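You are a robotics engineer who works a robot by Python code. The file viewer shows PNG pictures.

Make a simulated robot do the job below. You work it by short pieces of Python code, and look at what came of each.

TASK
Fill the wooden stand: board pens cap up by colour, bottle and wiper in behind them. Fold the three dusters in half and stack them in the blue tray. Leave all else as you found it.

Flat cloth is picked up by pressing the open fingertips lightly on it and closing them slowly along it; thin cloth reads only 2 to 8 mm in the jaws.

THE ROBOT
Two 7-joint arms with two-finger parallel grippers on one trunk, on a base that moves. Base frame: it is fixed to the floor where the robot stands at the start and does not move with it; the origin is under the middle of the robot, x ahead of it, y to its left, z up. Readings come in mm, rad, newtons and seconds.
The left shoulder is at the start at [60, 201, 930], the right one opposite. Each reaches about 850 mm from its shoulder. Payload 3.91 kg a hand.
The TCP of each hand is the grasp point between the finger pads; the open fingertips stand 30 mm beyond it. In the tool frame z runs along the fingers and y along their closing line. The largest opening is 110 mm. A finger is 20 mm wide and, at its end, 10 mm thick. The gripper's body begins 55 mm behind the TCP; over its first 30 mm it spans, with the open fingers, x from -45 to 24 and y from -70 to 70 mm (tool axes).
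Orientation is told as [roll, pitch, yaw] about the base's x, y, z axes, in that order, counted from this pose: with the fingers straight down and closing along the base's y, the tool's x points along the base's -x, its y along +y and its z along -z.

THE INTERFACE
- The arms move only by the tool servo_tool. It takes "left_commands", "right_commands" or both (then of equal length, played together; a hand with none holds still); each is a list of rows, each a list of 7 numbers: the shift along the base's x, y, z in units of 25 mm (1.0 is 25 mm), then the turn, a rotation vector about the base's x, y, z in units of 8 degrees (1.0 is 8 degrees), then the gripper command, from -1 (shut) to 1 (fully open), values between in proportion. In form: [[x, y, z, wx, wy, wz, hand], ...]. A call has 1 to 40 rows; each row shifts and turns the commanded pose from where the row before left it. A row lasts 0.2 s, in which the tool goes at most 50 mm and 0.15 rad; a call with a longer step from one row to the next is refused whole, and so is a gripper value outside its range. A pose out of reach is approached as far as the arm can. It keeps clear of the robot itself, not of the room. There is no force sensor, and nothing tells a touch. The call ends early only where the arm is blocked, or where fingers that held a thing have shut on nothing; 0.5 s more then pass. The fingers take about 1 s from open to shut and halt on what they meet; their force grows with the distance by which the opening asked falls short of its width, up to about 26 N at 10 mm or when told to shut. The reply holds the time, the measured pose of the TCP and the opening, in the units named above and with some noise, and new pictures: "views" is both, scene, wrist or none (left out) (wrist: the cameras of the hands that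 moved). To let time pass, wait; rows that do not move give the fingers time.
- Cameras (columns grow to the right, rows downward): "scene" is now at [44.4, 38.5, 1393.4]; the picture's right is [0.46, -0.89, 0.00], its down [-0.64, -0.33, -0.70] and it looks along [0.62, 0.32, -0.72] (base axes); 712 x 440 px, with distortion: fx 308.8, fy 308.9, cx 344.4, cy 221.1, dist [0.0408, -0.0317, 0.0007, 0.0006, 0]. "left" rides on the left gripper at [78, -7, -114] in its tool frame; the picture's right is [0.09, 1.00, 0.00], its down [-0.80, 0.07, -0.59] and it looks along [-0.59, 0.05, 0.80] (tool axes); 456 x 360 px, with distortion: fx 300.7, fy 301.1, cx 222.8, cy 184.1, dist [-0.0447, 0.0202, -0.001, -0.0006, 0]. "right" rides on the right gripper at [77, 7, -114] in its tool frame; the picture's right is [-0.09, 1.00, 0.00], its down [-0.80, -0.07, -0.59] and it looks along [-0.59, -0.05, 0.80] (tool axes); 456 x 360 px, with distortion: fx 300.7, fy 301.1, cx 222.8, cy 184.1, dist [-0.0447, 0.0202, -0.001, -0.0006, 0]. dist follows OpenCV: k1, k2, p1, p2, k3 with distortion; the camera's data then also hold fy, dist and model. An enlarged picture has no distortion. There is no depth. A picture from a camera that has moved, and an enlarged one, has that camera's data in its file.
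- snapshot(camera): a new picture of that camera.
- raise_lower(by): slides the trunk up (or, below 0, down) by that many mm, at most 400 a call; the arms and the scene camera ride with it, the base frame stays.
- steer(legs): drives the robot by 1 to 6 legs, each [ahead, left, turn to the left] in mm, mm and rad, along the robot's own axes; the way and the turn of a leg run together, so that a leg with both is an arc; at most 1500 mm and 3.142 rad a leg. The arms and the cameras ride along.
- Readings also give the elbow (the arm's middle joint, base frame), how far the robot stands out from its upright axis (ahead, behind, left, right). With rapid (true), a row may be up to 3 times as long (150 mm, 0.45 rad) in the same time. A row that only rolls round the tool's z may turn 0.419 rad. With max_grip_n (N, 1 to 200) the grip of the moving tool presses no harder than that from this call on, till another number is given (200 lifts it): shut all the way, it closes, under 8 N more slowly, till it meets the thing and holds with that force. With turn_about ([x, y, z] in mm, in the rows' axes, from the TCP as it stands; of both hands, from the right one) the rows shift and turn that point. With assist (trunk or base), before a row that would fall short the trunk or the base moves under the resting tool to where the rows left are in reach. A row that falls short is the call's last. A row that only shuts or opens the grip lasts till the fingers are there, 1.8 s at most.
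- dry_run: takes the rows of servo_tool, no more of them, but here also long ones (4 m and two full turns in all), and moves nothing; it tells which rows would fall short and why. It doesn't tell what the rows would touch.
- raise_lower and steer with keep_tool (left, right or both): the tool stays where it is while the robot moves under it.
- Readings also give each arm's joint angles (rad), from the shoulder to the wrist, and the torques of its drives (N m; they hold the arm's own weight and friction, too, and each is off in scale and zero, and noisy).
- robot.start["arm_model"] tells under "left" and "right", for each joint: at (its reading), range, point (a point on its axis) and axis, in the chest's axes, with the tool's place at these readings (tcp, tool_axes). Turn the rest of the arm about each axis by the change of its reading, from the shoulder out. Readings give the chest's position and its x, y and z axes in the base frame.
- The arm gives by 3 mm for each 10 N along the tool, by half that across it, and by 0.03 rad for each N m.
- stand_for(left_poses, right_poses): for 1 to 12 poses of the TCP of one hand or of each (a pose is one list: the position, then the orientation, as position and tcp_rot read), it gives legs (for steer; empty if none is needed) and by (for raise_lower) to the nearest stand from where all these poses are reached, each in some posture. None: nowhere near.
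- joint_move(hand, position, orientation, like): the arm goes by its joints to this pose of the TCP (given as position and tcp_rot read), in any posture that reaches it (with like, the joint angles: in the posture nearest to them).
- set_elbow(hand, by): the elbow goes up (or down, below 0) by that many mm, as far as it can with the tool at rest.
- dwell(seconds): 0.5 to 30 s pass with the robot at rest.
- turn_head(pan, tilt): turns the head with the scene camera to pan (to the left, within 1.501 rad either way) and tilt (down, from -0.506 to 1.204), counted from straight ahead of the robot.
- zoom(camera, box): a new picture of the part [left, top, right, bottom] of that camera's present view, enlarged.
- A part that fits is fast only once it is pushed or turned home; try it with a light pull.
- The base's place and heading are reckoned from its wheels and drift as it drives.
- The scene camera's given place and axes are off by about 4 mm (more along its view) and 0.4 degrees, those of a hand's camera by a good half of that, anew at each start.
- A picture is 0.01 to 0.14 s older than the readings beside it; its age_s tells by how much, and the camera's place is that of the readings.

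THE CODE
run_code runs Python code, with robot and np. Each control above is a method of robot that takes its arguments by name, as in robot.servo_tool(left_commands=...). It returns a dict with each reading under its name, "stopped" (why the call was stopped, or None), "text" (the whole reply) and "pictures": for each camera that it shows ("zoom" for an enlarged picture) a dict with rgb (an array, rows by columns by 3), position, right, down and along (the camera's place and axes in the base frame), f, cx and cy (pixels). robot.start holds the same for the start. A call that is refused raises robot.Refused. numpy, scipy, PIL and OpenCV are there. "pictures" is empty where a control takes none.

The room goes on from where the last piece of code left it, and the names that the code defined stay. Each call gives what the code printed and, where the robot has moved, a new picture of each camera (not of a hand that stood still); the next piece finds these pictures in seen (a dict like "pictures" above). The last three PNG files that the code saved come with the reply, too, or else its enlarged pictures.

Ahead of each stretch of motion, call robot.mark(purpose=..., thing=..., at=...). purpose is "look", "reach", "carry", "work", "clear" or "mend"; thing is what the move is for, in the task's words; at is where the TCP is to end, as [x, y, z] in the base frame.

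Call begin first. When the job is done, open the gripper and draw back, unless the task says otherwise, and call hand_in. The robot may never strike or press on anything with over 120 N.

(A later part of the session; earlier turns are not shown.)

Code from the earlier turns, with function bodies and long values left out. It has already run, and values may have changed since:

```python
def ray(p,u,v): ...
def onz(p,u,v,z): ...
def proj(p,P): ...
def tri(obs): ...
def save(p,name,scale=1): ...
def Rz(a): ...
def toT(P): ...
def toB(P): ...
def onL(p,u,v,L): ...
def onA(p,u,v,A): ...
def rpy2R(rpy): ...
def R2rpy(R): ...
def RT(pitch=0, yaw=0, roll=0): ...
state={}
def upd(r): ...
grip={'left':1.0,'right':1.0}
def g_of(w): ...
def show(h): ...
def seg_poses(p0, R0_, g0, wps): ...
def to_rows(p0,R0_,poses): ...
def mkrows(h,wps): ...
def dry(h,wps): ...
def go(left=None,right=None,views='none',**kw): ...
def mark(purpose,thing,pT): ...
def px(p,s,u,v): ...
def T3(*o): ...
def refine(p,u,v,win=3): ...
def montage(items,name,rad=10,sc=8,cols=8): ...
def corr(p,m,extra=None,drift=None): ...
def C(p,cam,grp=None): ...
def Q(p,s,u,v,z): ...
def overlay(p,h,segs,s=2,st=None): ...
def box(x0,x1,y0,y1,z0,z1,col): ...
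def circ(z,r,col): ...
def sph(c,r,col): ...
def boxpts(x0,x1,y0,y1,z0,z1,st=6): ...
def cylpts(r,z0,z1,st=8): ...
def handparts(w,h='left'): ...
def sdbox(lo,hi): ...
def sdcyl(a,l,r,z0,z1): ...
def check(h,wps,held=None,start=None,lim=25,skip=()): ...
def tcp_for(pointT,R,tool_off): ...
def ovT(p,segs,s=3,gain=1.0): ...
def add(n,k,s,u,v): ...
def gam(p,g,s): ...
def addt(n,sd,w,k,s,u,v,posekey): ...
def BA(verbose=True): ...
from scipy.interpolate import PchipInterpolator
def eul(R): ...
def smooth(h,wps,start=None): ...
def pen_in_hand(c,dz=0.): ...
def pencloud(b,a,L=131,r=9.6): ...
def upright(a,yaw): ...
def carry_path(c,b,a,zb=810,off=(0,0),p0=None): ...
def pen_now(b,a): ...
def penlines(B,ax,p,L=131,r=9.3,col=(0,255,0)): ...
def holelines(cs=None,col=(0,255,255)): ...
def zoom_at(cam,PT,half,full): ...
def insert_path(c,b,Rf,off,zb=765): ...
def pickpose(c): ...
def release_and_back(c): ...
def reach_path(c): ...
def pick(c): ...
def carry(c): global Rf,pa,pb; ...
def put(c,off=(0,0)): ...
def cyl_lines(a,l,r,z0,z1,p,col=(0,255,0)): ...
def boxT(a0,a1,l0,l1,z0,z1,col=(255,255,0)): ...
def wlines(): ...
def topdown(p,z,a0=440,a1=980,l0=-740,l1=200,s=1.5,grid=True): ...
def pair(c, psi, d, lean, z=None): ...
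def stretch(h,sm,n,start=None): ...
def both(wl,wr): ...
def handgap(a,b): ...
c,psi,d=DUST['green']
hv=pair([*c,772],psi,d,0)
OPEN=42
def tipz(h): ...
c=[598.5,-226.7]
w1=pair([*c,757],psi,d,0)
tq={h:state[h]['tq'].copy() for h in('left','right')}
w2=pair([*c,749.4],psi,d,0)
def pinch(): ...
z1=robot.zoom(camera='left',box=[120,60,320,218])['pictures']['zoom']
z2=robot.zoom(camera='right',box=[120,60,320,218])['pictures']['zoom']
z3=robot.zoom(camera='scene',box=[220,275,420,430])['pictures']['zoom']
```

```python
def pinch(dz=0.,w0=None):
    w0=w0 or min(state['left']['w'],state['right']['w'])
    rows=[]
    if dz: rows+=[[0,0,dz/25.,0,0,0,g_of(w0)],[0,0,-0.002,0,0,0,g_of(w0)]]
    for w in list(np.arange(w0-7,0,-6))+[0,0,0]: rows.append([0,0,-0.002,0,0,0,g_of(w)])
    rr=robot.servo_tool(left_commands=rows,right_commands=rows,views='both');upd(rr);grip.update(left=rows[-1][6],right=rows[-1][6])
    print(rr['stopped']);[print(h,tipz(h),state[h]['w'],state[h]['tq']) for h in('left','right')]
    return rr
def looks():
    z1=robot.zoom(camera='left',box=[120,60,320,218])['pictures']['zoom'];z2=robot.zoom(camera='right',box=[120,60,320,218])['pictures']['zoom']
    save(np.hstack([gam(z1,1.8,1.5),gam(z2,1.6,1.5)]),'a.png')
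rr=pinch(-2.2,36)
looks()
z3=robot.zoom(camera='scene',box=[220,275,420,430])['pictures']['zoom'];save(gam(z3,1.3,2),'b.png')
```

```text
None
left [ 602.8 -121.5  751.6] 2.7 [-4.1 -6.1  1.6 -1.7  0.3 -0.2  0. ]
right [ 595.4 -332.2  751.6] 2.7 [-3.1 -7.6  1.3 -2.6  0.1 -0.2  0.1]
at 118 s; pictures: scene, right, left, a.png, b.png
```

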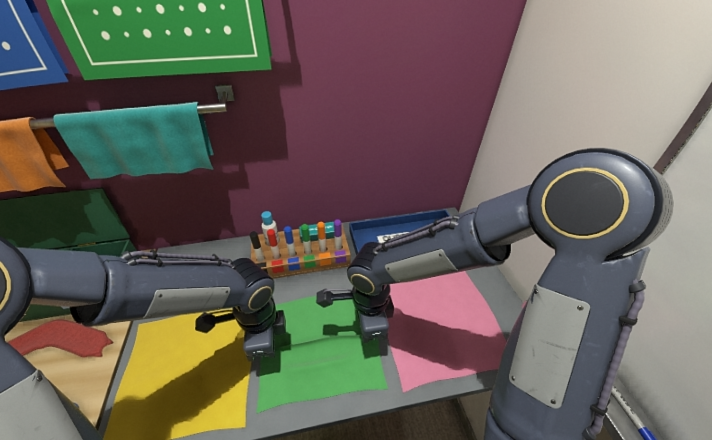

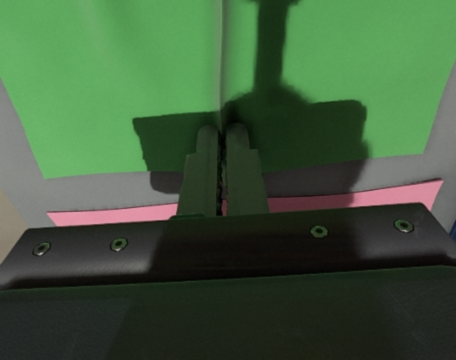

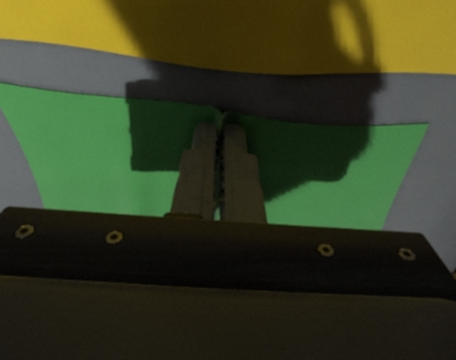

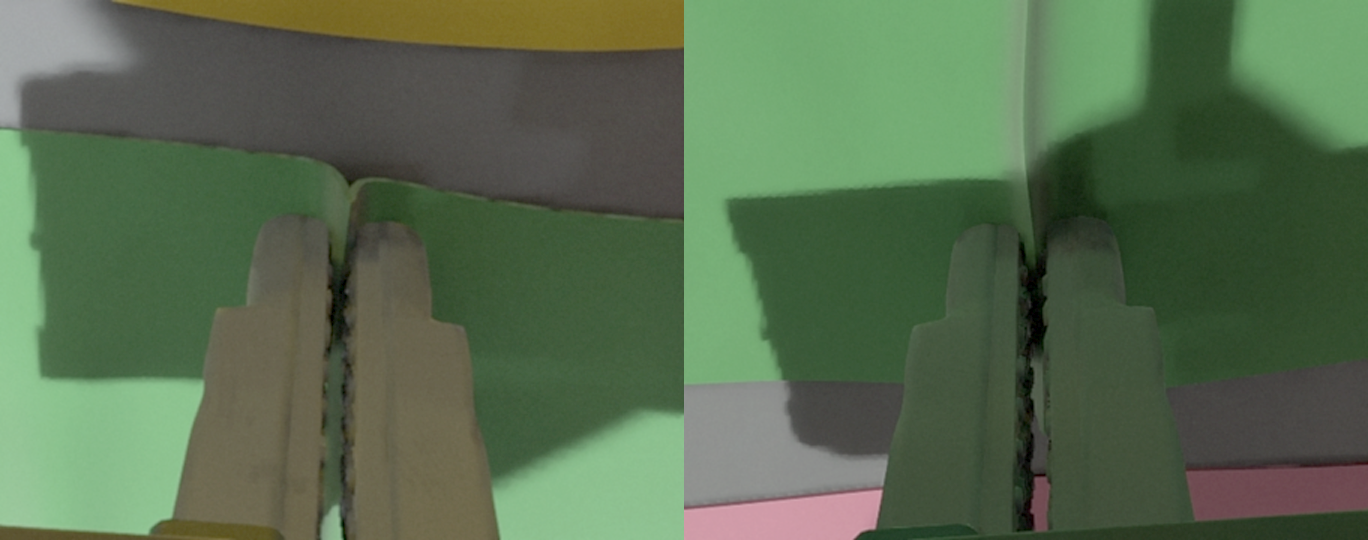

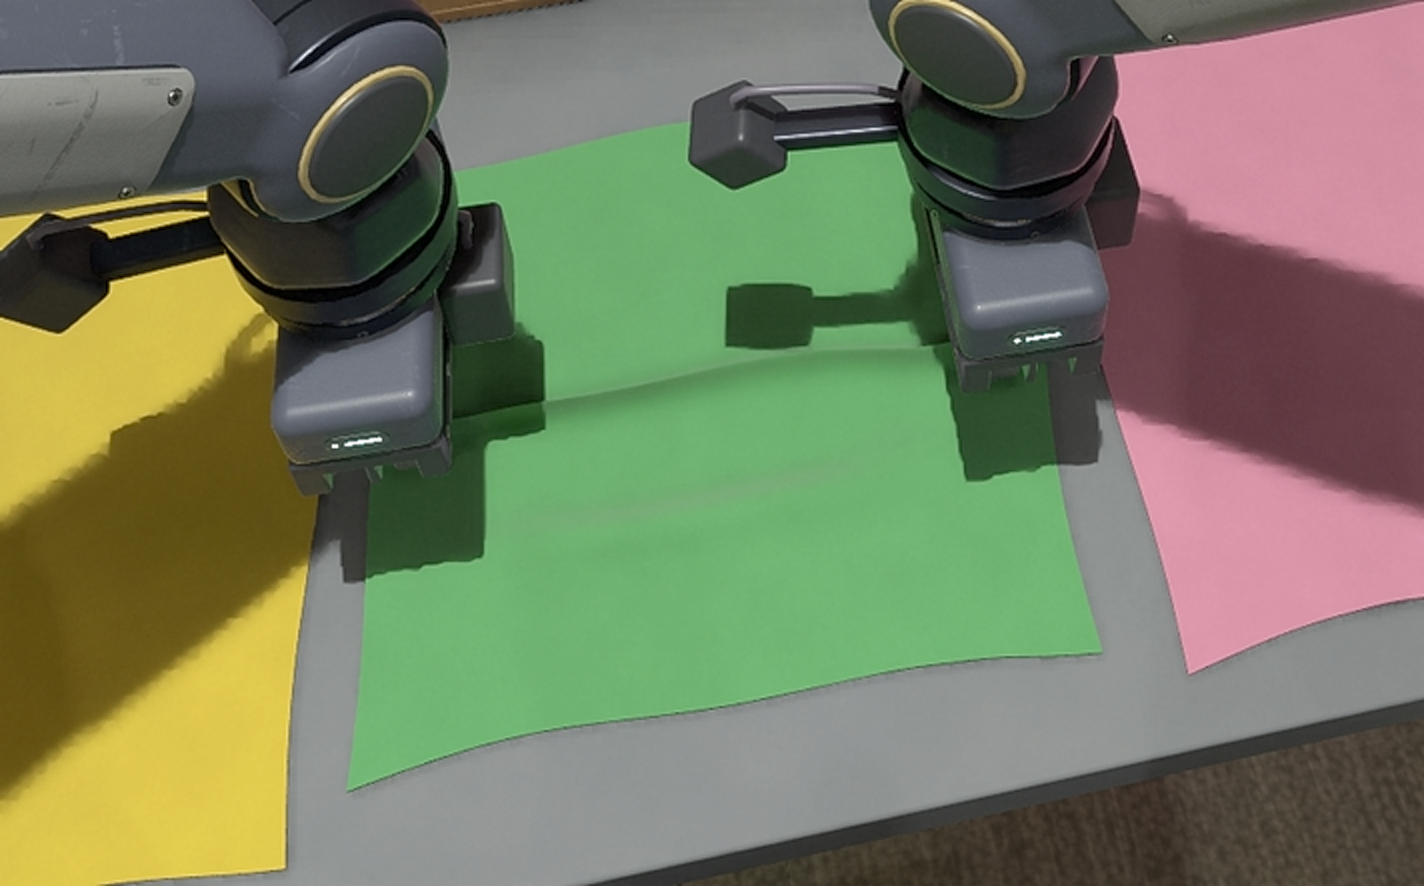

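```python
def cur_pair():
    l,r_=tipz('left'),tipz('right');c=(l+r_)/2;v=l-r_
    z=toT(state['left']['R'][:,2])
    return [*c,np.degrees(np.arctan2(-v[0],v[1])),np.linalg.norm(v[:2])/2,np.degrees(np.arctan2(z[0],-z[2]))]
def pairpath(W,g=None,v0=None,start=None):
    # W rows: A,L,z,psi,d,lean,speed
    Y=np.array([start or cur_pair()]+[w[:6] for w in W],float);Vv=[v0 or W[0][6]]+[w[6] for w in W]
    sc=np.array([1,1,1,3,1,3.]);t=np.r_[0,np.cumsum(np.linalg.norm(np.diff(Y,axis=0)*sc,axis=1)+1e-3)]
    f=PchipInterpolator(t,Y);tt=np.linspace(0,t[-1],800);D=np.diff(f(tt),axis=0)
    cst=np.r_[0,np.cumsum(np.maximum((np.linalg.norm(D[:,:3],axis=1)+np.abs(D[:,3])*1.9+np.abs(D[:,5])*.3)/np.interp(tt[1:],t,Vv),np.hypot(D[:,3],D[:,5])/8.))]
    n=int(np.ceil(cst[-1]));tk=np.interp(np.linspace(0,cst[-1],n+1)[1:],cst+np.arange(len(cst))*1e-12,tt)
    a,b=[],[]
    for y in f(tk):
        q=pair(y[:3],y[3],y[4],y[5]);a.append(dict(q['left'],n=1));b.append(dict(q['right'],n=1))
        if g is not None: a[-1]['g']=b[-1]['g']=g
    return a,b
cp=cur_pair();print(cp)
a,b=pairpath([[cp[0],cp[1],775,cp[3],cp[4],0,18],[cp[0]+2,cp[1],850,-1,cp[4],0,28],[cp[0]+12,cp[1]-10,905,0,cp[4],4,28]])
rr=go(left=a,right=b,views='both');looks()
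z3=robot.zoom(camera='scene',box=[220,250,420,405])['pictures']['zoom'];save(gam(z3,1.3,2),'b.png')
```

```text
[np.float64(599.1048196718191), np.float64(-226.83014432977768), np.float64(751.6012974780446), np.float64(-2.0341232279825947), np.float64(105.4459948995722), np.float64(0.24440846370696995)]
left T [ 609.2 -131.1  932. ] roll,pitch,yaw [  3.7   0.3 -90.3] w 2.4 elbowT [ 383.    74.7 1240. ] q [-0.24, 0.32, 0.36, 1.84, -0.47, 1.18, -0.79]
right T [ 609.4 -342.5  932.1] roll,pitch,yaw [  4.   -0.3 -90.3] w 2.7 elbowT [ 358.1 -519.3 1243. ] q [-0.13, 0.21, 0.33, 1.91, -0.45, 1.16, 2.23]
at 121 s; pictures: scene, right, left, a.png, b.png
```

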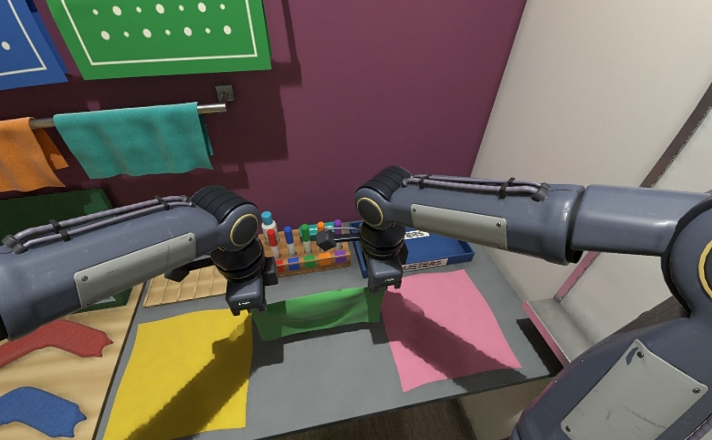

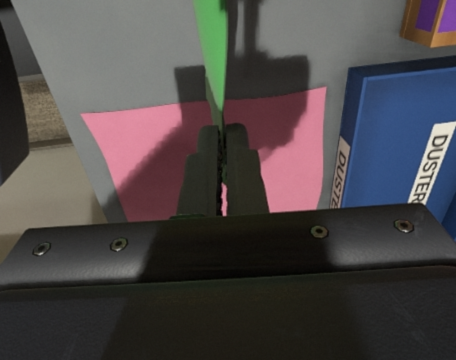

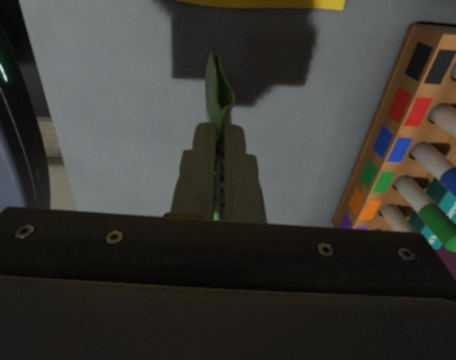

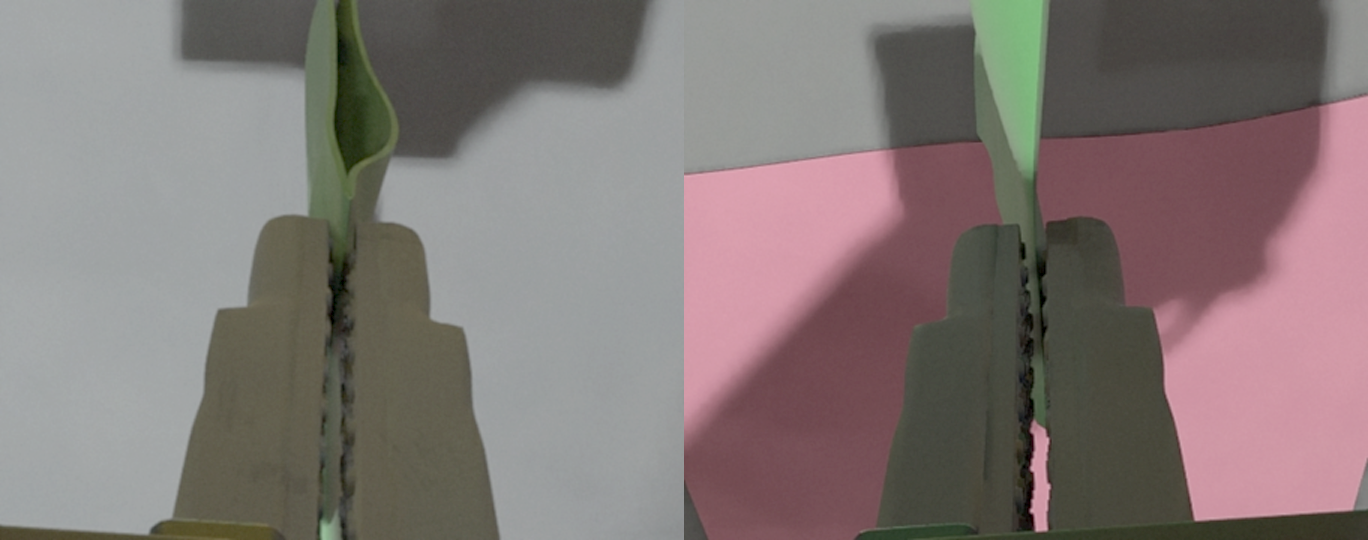

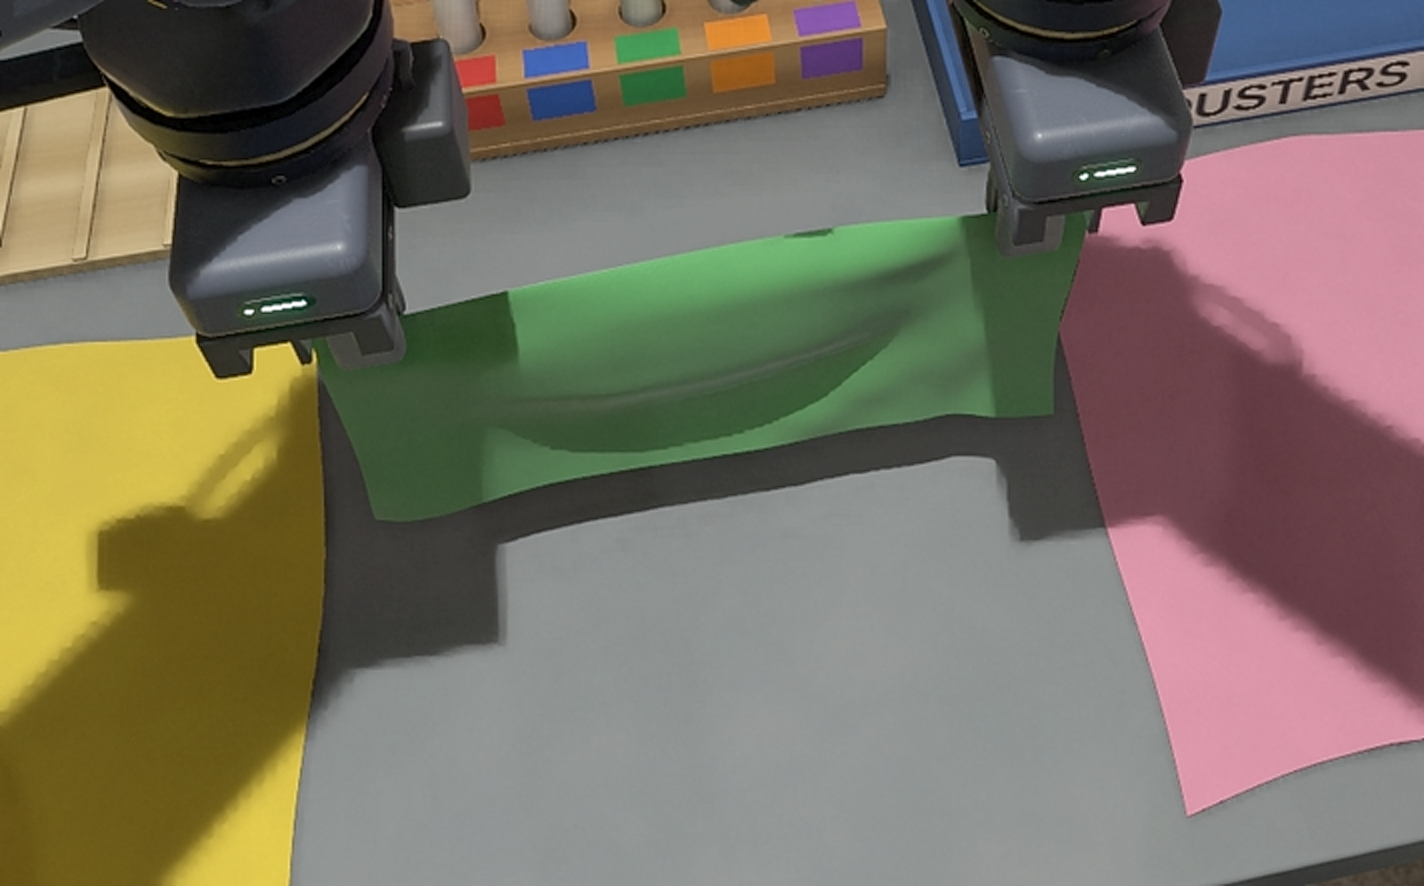

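```python
c3=C(z3,'scene','S3');print([onA(*px(c3,2,u,v),608) for u,v in[(375,519),(700,458),(1052,414)]],cur_pair())
D=105.5
Wc=[[660,-400,915,0,D,14,42],[790,-500,908,0,D,28,40],[896,-504,880,0,D,32,25]]
a,b=pairpath(Wc);ea=check('left',a,held=np.zeros((1,3)));eb=check('right',b,held=np.zeros((1,3)))
def layW(zf,A1=798):
    return [[A1+98,-504,zf+113,0,D,32,14],[A1+80,-504,zf+98,0,D,32,16],[A1+38,-504,zf+48,0,D,32,20],[A1+10,-504,zf+16,0,D,32,14],[A1,-504,zf+8,0,D,32,8]]
a2,b2=pairpath(layW(755),start=Wc[-1][:6]);ea['w']=eb['w']=3
ea=check('left',a2,start=ea,held=np.zeros((1,3)));eb=check('right',b2,start=eb,held=np.zeros((1,3)))
print(robot.dry_run(left_commands=mkrows('left',a+a2),right_commands=mkrows('right',b+b2))['text'])
```

```text
[array([ 608. , -110. ,  790.4]), array([ 608. , -226.3,  792.5]), array([ 608. , -358.8,  778.4])] [np.float64(611.3071003468098), np.float64(-236.79784325383116), np.float64(902.1187854852101), np.float64(0.11357463160965088), np.float64(105.55086882934842), np.float64(3.722737348111014)]
12 rows; {}
12 rows; {}
10 rows; {'tips/table': (4.4, 10), 'tips/trayfloor': (2.4, 10), 'fingers/trayL': (23.5, 9), 'fingers/trayF': (11.3, 10), 'tips/trayF': (21.3, 10), 'fingers/trayfloor': (24.7, 10)}
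10 rows; {'tips/table': (4.4, 10), 'tips/trayfloor': (2.4, 10), 'fingers/trayF': (11.3, 10), 'tips/trayF': (21.3, 10), 'fingers/trayfloor': (24.7, 10)}
every row is in reach
at 121 s; pictures: scene
```

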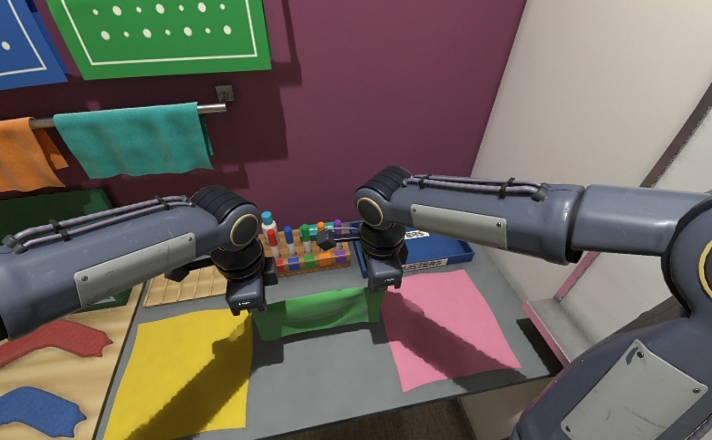

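```python
Wc=[[660,-400,918,0,D,14,42],[790,-500,912,0,D,28,38],[896,-504,878,0,D,32,20]]
a,b=pairpath(Wc,v0=30)
mark('carry','green duster',pair([798,-504,763],0,D,32)['left']['p'])
rr=go(left=a,right=b,views='both');print(rr['stands out'],cur_pair())
z3=robot.zoom(camera='scene',box=[330,170,510,300])['pictures']['zoom'];save(gam(z3,1.3,2),'b.png')
```

```text
left T [ 878.8 -398.4  903.7] roll,pitch,yaw [ 32.1   0.1 -89.7] w 2.4 elbowT [ 541.7 -181.9 1062. ] q [-0.68, 1.38, 0.22, 0.39, -0.88, 1.23, -0.74]
right T [ 879.3 -609.8  903. ] roll,pitch,yaw [ 31.9   0.5 -89.8] w 2.4 elbowT [ 472.4 -564.6 1170. ] q [0.32, 0.61, 0.07, 1.19, -0.3, 0.72, 1.36]
[680.0, 290.0, 300.0, 450.0] [np.float64(894.9430267555118), np.float64(-504.1376804218354), np.float64(877.9090416036365), np.float64(0.11229573491152009), np.float64(105.79760477205178), np.float64(32.08573172402133)]
at 126 s; pictures: scene, right, left, b.png
```

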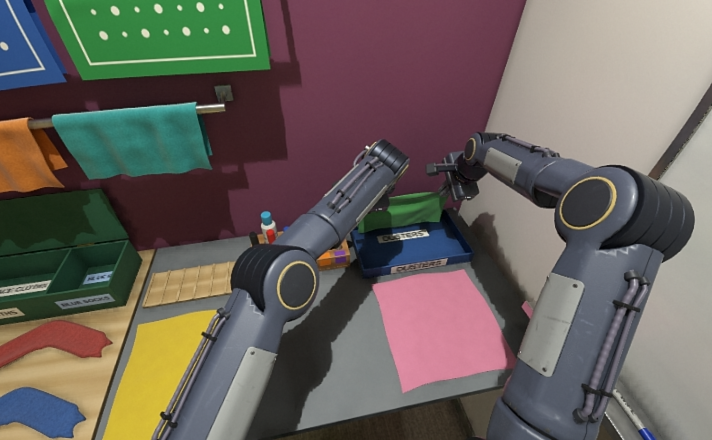

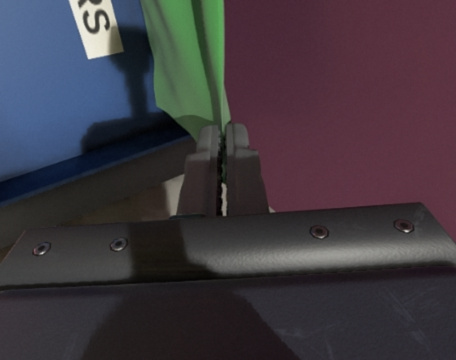

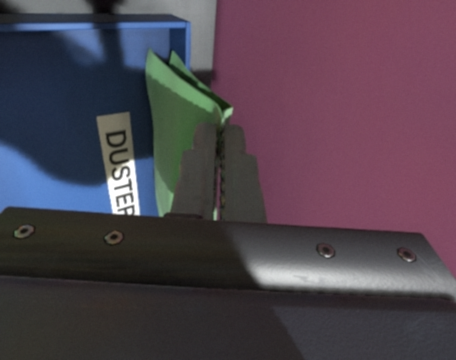

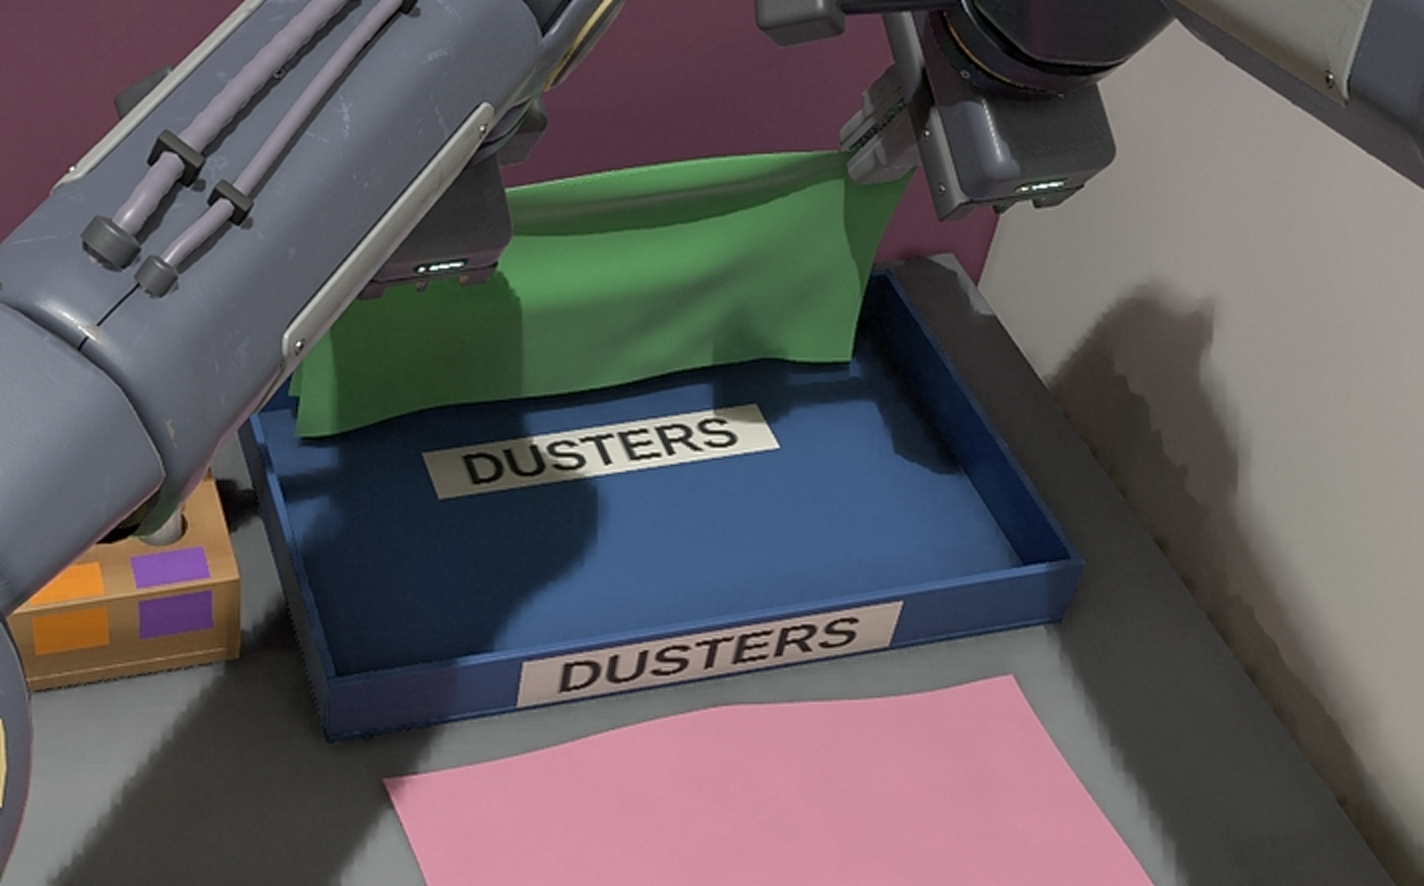

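```python
c3=C(z3,'scene','S3');cl=C(seen['left'],'left');cr=C(seen['right'],'right')
print('near layer L',T3(px(c3,2,297,437),(cl,150,49.5)),'far layer L',T3(px(c3,2,289,395),(cl,173,52)),'near R',T3(px(c3,2,851,362),(cr,157,105)))
```

```text
near layer L (array([ 905.5, -381.7,  751. ]), [1.9, 1.9]) far layer L (array([ 920.2, -381.4,  762.4]), [2.1, 2.1]) near R (array([ 902.1, -630.5,  751.3]), [0.6, 0.6])
at 126 s; pictures: none, as the robot has not moved
```

```python
print(Q(c3,2,326,682,784),Q(c3,2,1084,565,784),'label',Q(c3,2,422,452,754.5),Q(cl,1,97,116,754.5),Q(cl,1,130,112,754.5),'rimBL',Q(cl,1,190,22,785))
z1=robot.zoom(camera='left',box=[90,10,260,144])['pictures']['zoom'];z2=robot.zoom(camera='right',box=[90,30,260,164])['pictures']['zoom']
save(np.hstack([gam(z1,1.6,1.5),gam(z2,1.8,1.5)]),'a.png')
```

```text
[ 748.3 -355.4  784. ] [ 746.9 -652.1  784. ] label [ 882.4 -429.1  754.5] [ 857.1 -431.7  754.5] [ 884.3 -432.4  754.5] rimBL [ 923.3 -358.   785. ]
at 127 s; pictures: a.png
```

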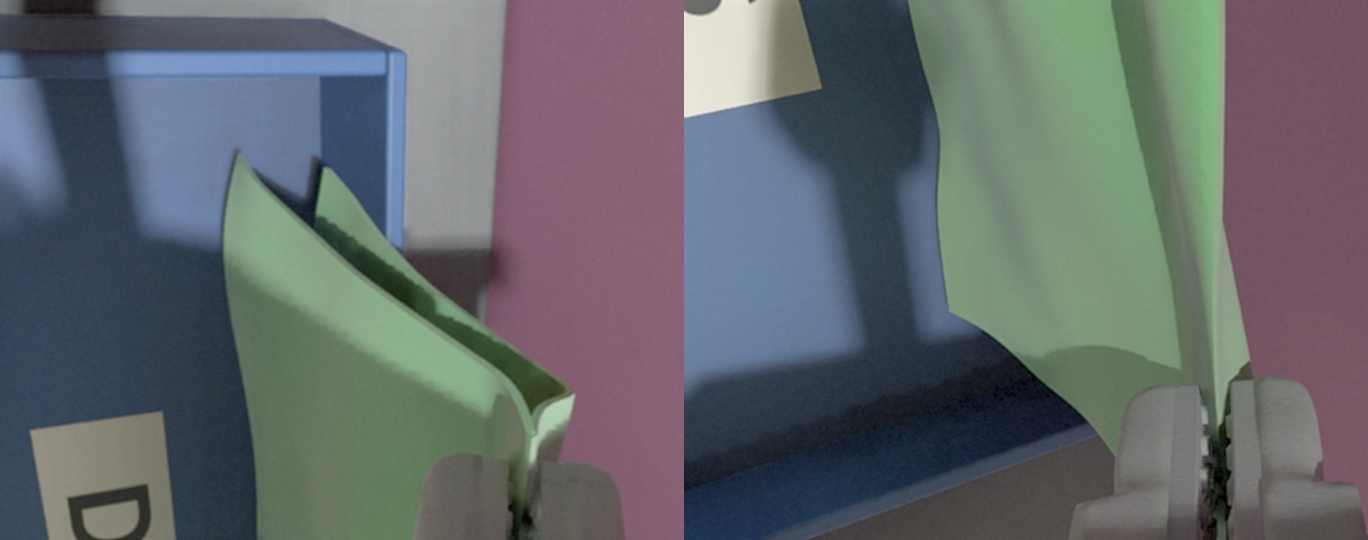

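```python
def layW(zf,A1=789):
    return [[A1+90,-504,zf+112,0,D,32,16],[A1+48,-504,zf+62,0,D,30,20],[A1+13,-504,zf+20,0,D,26,15],[A1,-504,zf+9,0,D,25,8]]
a2,b2=pairpath(layW(755))
ea=check('left',a2,held=np.zeros((1,3)),lim=15)
check('left',[dict(g=g_of(16),n=1)],start=ea,lim=15)
rr=go(left=a2,right=b2,views='both');print(cur_pair())
z3=robot.zoom(camera='scene',box=[330,190,510,302])['pictures']['zoom'];save(gam(z3,1.3,2),'b.png')
z1=robot.zoom(camera='left',box=[110,30,450,298])['pictures']['zoom'];z2=robot.zoom(camera='right',box=[110,0,450,268])['pictures']['zoom']
save(np.hstack([gam(z1,1.6,1.5),gam(z2,1.6,1.5)]),'a.png')
```

```text
10 rows; {'tips/trayfloor': (4.8, 10), 'tips/table': (6.8, 10), 'fingers/trayF': (9.0, 10)}
1 rows; {'tips/table': (3.9, 1), 'tips/trayF': (9.0, 1), 'tips/trayfloor': (1.9, 1), 'fingers/trayF': (2.7, 1)}
left T [ 776.9 -398.6  790.8] roll,pitch,yaw [ 25.1  -0.3 -90.1] w 2.4 elbowT [ 533.3 -157.8 1102. ] q [-0.67, 1.24, 0.19, 1.05, -0.93, 0.97, -0.35]
right T [ 776.  -609.7  791.5] roll,pitch,yaw [ 25.2  -0.5 -90.3] w 2.4 elbowT [ 448.3 -578.4 1177. ] q [0.42, 0.54, 0.01, 1.62, -0.29, 0.45, 1.34]
[np.float64(789.2084310641101), np.float64(-503.99827235725604), np.float64(763.9954185034051), np.float64(-0.2340872094797691), np.float64(105.5341857800295), np.float64(25.09609337047225)]
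at 130 s; pictures: scene, right, left, b.png, a.png
```

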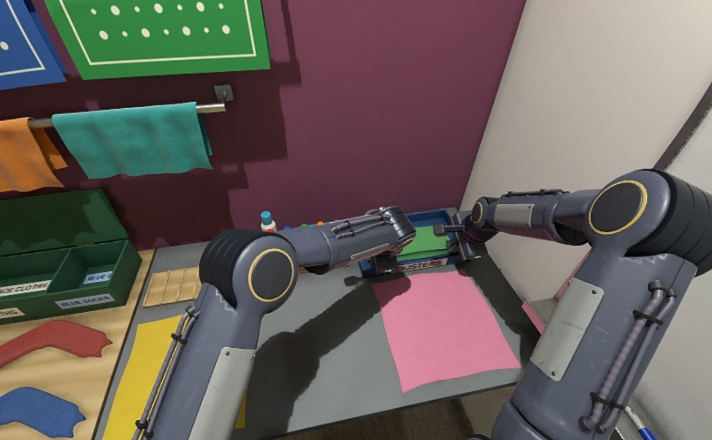

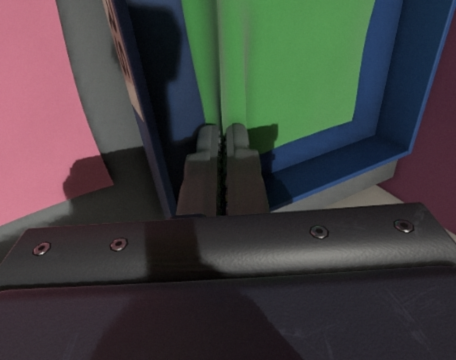

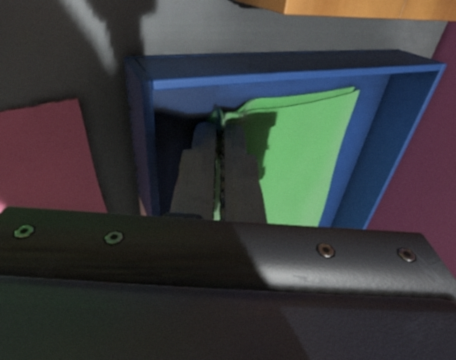

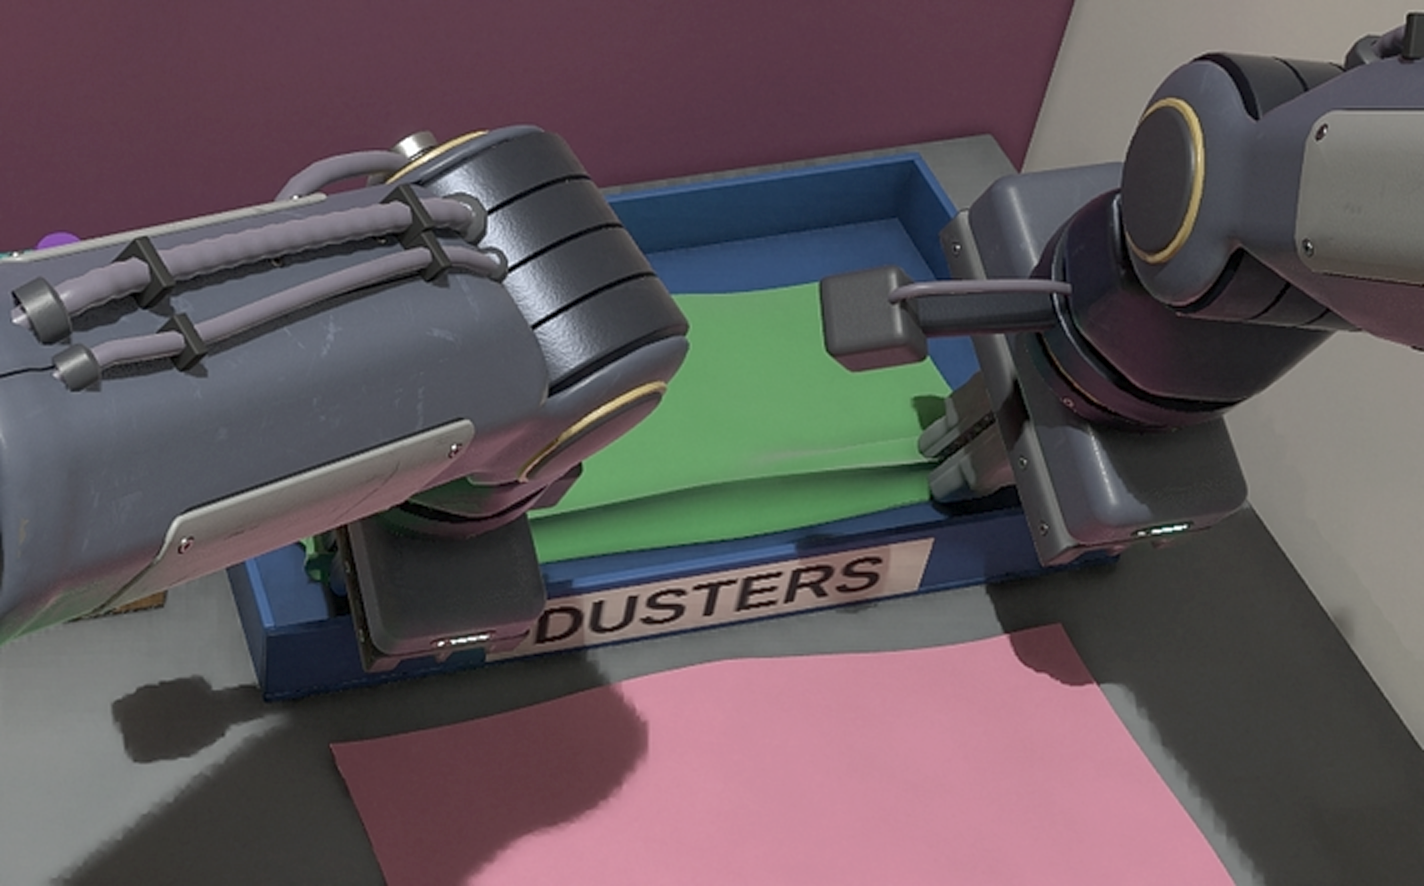

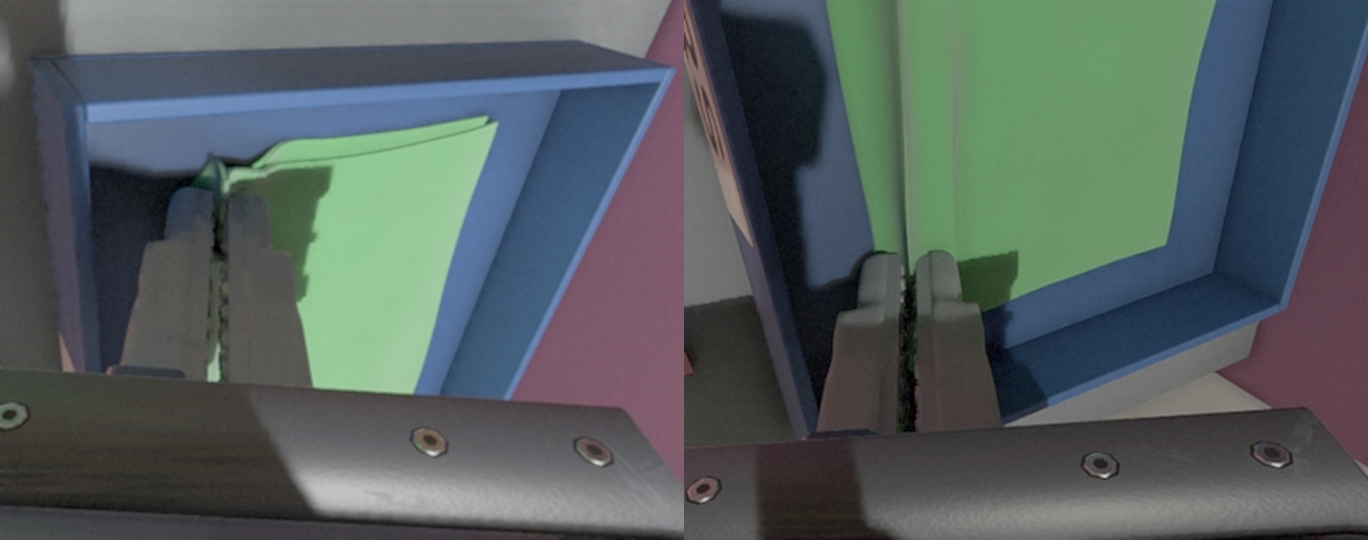

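```python
def letgo(name,A1,z1):
    q0=pair([A1-6,-504,z1],0,D,20);q1=pair([A1-11,-504,z1+12],0,D,20);q2=pair([A1-22,-504,z1+45],0,D,18)
    W={h:[dict(q0[h],n=2),dict(g=g_of(15),n=1),dict(q1[h],n=2),dict(q2[h],n=2)] for h in('left','right')}
    st=dict(p=state['left']['p'],R=state['left']['R'],g=-1,w=3);check('left',W['left'],start=st,lim=10)
    mark('clear',name+' duster',q2['left']['p'])
    return go(left=W['left'],right=W['right'],views='both')
rr=letgo('green',789,763.5)
z3=robot.zoom(camera='scene',box=[330,190,510,302])['pictures']['zoom'];save(gam(z3,1.3,2),'b.png')
z1=robot.zoom(camera='left',box=[60,0,400,268])['pictures']['zoom'];z2=robot.zoom(camera='right',box=[60,0,400,268])['pictures']['zoom']
save(np.hstack([gam(z1,1.6,1.5),gam(z2,1.6,1.5)]),'a.png')
```

```text
7 rows; {'tips/table': (5.0, 3), 'tips/trayfloor': (3.0, 3), 'fingers/trayF': (-0.3, 3), 'tips/trayF': (5.1, 5)}
left T [ 757.4 -398.8  837.2] roll,pitch,yaw [ 18.    0.1 -90.1] w 14.4 elbowT [ 530.5 -143.7 1117. ] q [-0.66, 1.18, 0.28, 0.99, -0.81, 1.14, -0.47]
right T [ 757.5 -609.3  837.2] roll,pitch,yaw [ 18.1   0.3 -89.7] w 14.4 elbowT [ 427.8 -567.7 1197. ] q [0.37, 0.46, 0.02, 1.57, -0.33, 0.71, 1.37]
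at 132 s; pictures: scene, right, left, b.png, a.png
```

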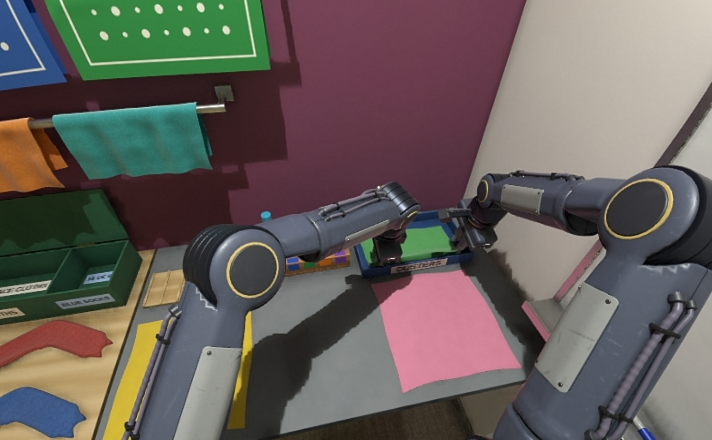

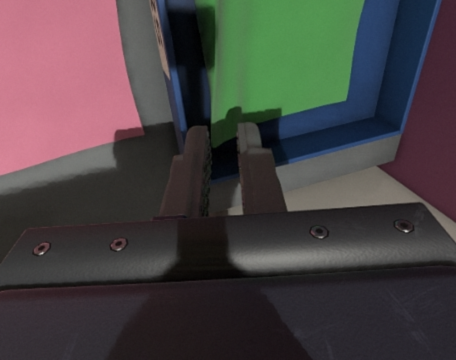

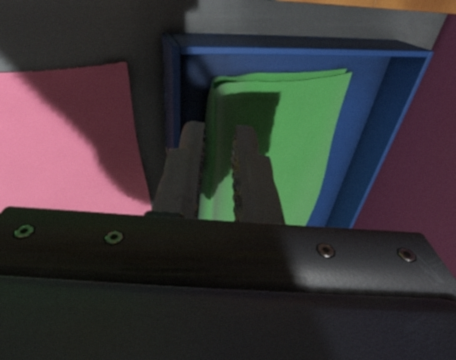

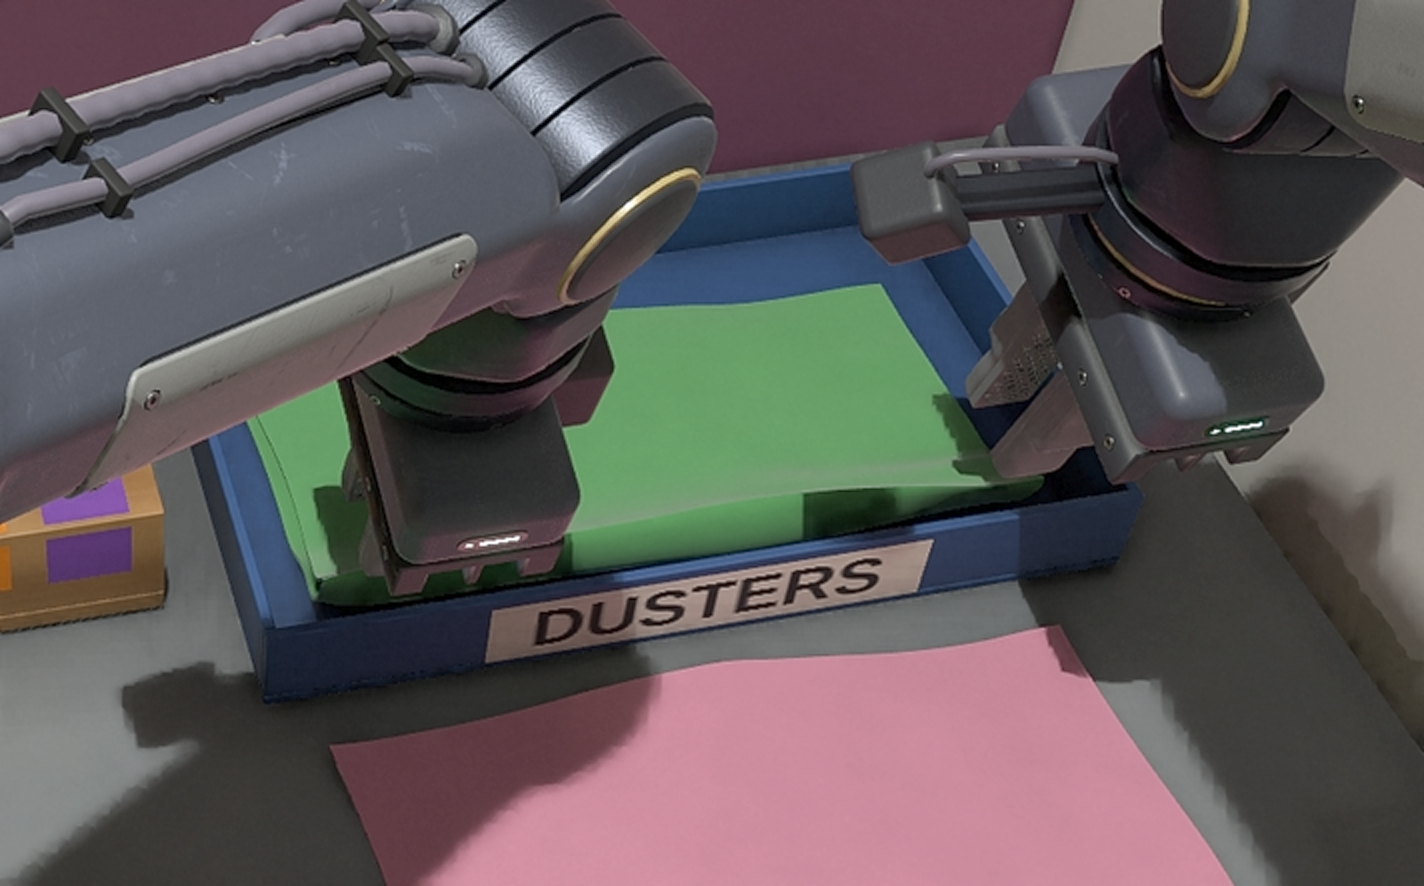

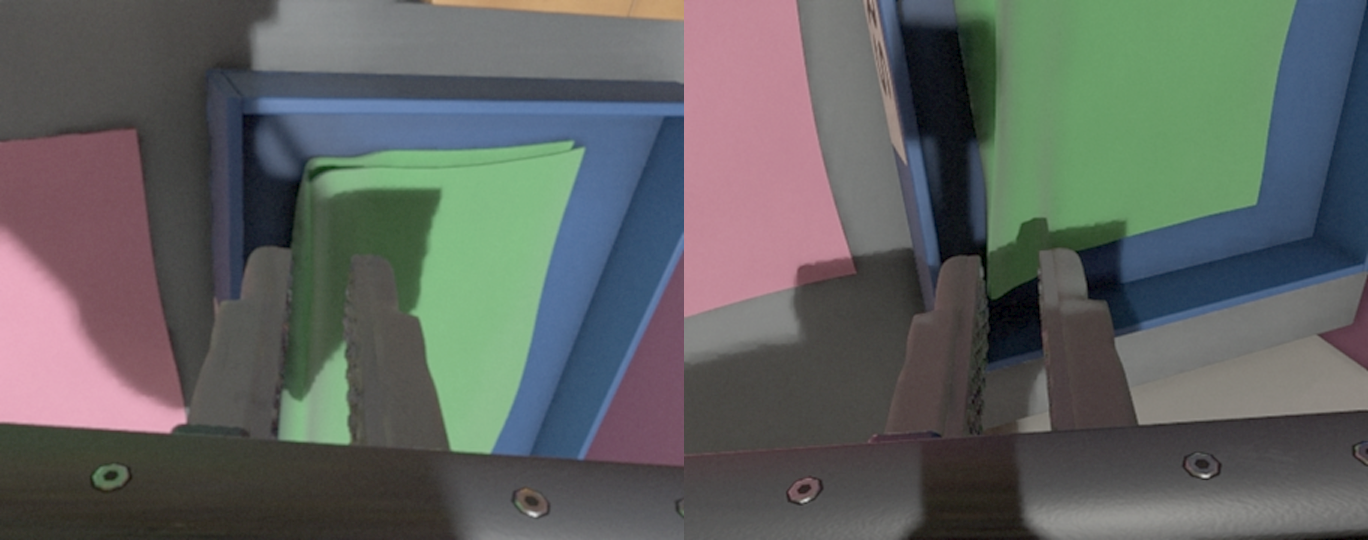

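```python
def reach_duster(name,c,psi,d,via):
    W=via+[[c[0],c[1],776,psi,d,0,16],[c[0],c[1],757,psi,d,0,9],[c[0],c[1],749.8,psi,d,0,5]]
    a,b=pairpath(W,g=g_of(OPEN),v0=30);check('left',a,lim=20,skip=('table',));check('right',b,lim=20,skip=('table',))
    return a,b
a,b=reach_duster('pink',[600,-497.5],0.4,105.5,[[690,-501,818,0,105.5,9,40],[612,-498,800,0.4,105.5,1,26]])
print(robot.dry_run(left_commands=mkrows('left',a),right_commands=mkrows('right',b))['text'])
```

```text
9 rows; {}
9 rows; {'body/ledge': (11.1, 9)}
every row is in reach
at 132 s; pictures: scene
```

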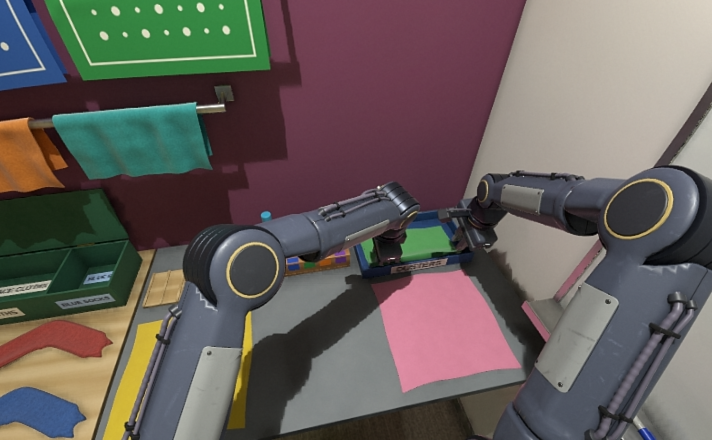

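```python
def hover(name,c,psi,d,via):
    W=via+[[c[0],c[1],768,psi,d,0,16]]
    a,b=pairpath(W,g=g_of(OPEN),v0=30);check('left',a,lim=15,skip=('table',));check('right',b,lim=15,skip=('table',))
    mark('reach',name+' duster',pair([*c,751],psi,d,0)['left']['p'])
    rr=go(left=a,right=b,views='both');print(rr['stands out'])
    tl=topdown(C(rr['pictures']['left'],'left'),752,450,750,c[1]-160,c[1]+160,2);tr=topdown(C(rr['pictures']['right'],'right'),752,450,750,c[1]-160,c[1]+160,2)
    save(np.hstack([tl,tr]),'a.png');return rr
rr=hover('pink',[600,-497.5],0.4,105.5,[[690,-501,818,0,105.5,9,40],[612,-498,797,0.4,105.5,1,26]])
```

```text
7 rows; {}
7 rows; {}
left T [ 600.1 -391.6  797. ] roll,pitch,yaw [ -0.2  -0.1 -89.7] w 42.6 elbowT [ 519.6 -122.9 1143. ] q [-0.65, 1.07, 0.39, 1.39, -0.63, 1.11, -0.28]
right T [ 600.5 -603.6  797.5] roll,pitch,yaw [ -0.2   0.2 -89.9] w 41.4 elbowT [ 379.3 -559.5 1222. ] q [0.38, 0.29, -0.09, 1.93, -0.41, 0.8, 1.39]
[430.0, 290.0, 300.0, 440.0]
Traceback (most recent call last):
  File "code73", line 9, in <module>
    rr=hover('pink',[600,-497.5],0.4,105.5,[[690,-501,818,0,105.5,9,40],[612,-498,797,0.4,105.5,1,26]])
  File "code73", line 7, in hover
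    tl=topdown(C(rr['pictures']['left'],'left'),752,450,750,c[1]-160,c[1]+160,2);tr=topdown(C(rr['pictures']['right'],'right'),752,450,750,c[1]-160,c[1]+160,2)
  File "code55", line 18, in topdown
    yy=int((a1-a)*s);im[yy,::4]=255;cv2.putText(im,str(a),(2,yy-2),0,0.4,(255,255,255),1)
                     ~~^^^^^^^^
IndexError: index 600 is out of bounds for axis 0 with size 600
at 134 s; pictures: scene, right, left
```

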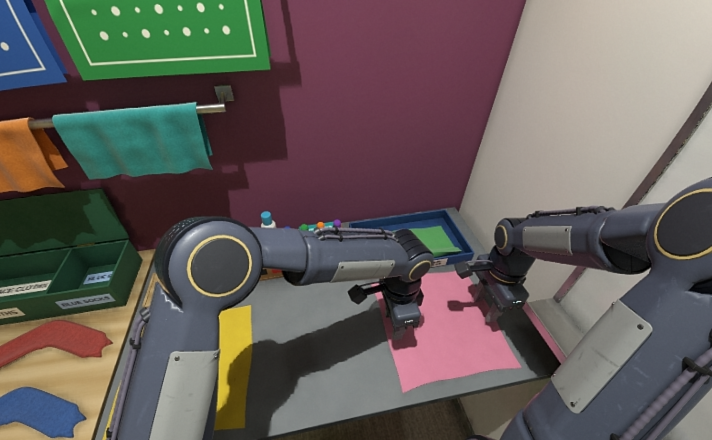

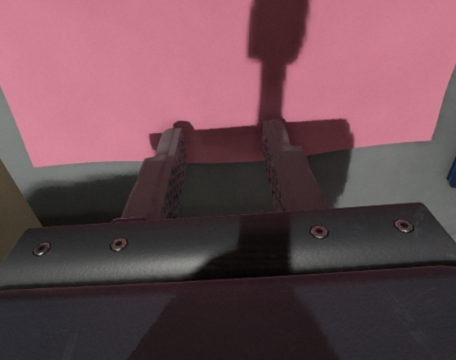

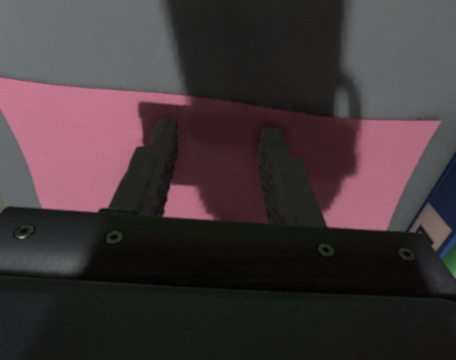

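```python
cl=C(seen['left'],'left');cr=C(seen['right'],'right')
FL=Q(cl,1,441,121,752);NR=Q(cr,1,32,166,752);FR=Q(cr,1,432,140,752);print(FL,NR,FR,(NR+FR)/2)
def press_pinch(name,c,psi,d):
    q1=pair([*c,756],psi,d,0);q2=pair([*c,749.7],psi,d,0);W={}
    for h in('left','right'):
        W[h]=[dict(q1[h],n=1),dict(q2[h],n=2)];p=q2[h]['p'].copy()
        for w in [OPEN]+list(np.arange(OPEN-7,0,-6))+[0,0,0]:
            p=p-[0,0,0.04];W[h].append(dict(p=p,g=g_of(w),n=1))
    mark('work',name+' duster',q2['left']['p']+[10,0,150])
    rr=go(left=W['left'],right=W['right'],views='both')
    [print(h,tipz(h),state[h]['w'],state[h]['tq']) for h in('left','right')];looks();return rr
if abs((NR+FR)[0]/2-600.7)<3: rr=press_pinch('pink',[599.8,-497.5],0.3,105.5)
```

```text
[ 725.8 -375.5  752. ] [ 474.  -620.3  752. ] [ 727.  -622.1  752. ] [ 600.5 -621.2  752. ]
left T [ 599.5 -392.   781.9] roll,pitch,yaw [  0.2   0.4 -89.5] w 2.4 elbowT [ 522.6 -126.3 1138. ] q [-0.65, 1.09, 0.38, 1.41, -0.65, 1.06, -0.27]
right T [ 601.2 -602.5  781.7] roll,pitch,yaw [ -0.1  -0.2 -89.6] w 2.4 elbowT [ 390.8 -563.2 1216. ] q [0.39, 0.33, -0.1, 1.94, -0.41, 0.75, 1.38]
left [ 599.6 -392.2  751.9] 2.4 [ -5.3 -11.4   3.   -2.2   0.5   0.2   0. ]
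right [ 601.1 -602.5  751.7] 2.4 [ -2.2 -10.4   0.6  -4.2  -0.1  -0.1   0. ]
at 140 s; pictures: scene, right, left, a.png
```

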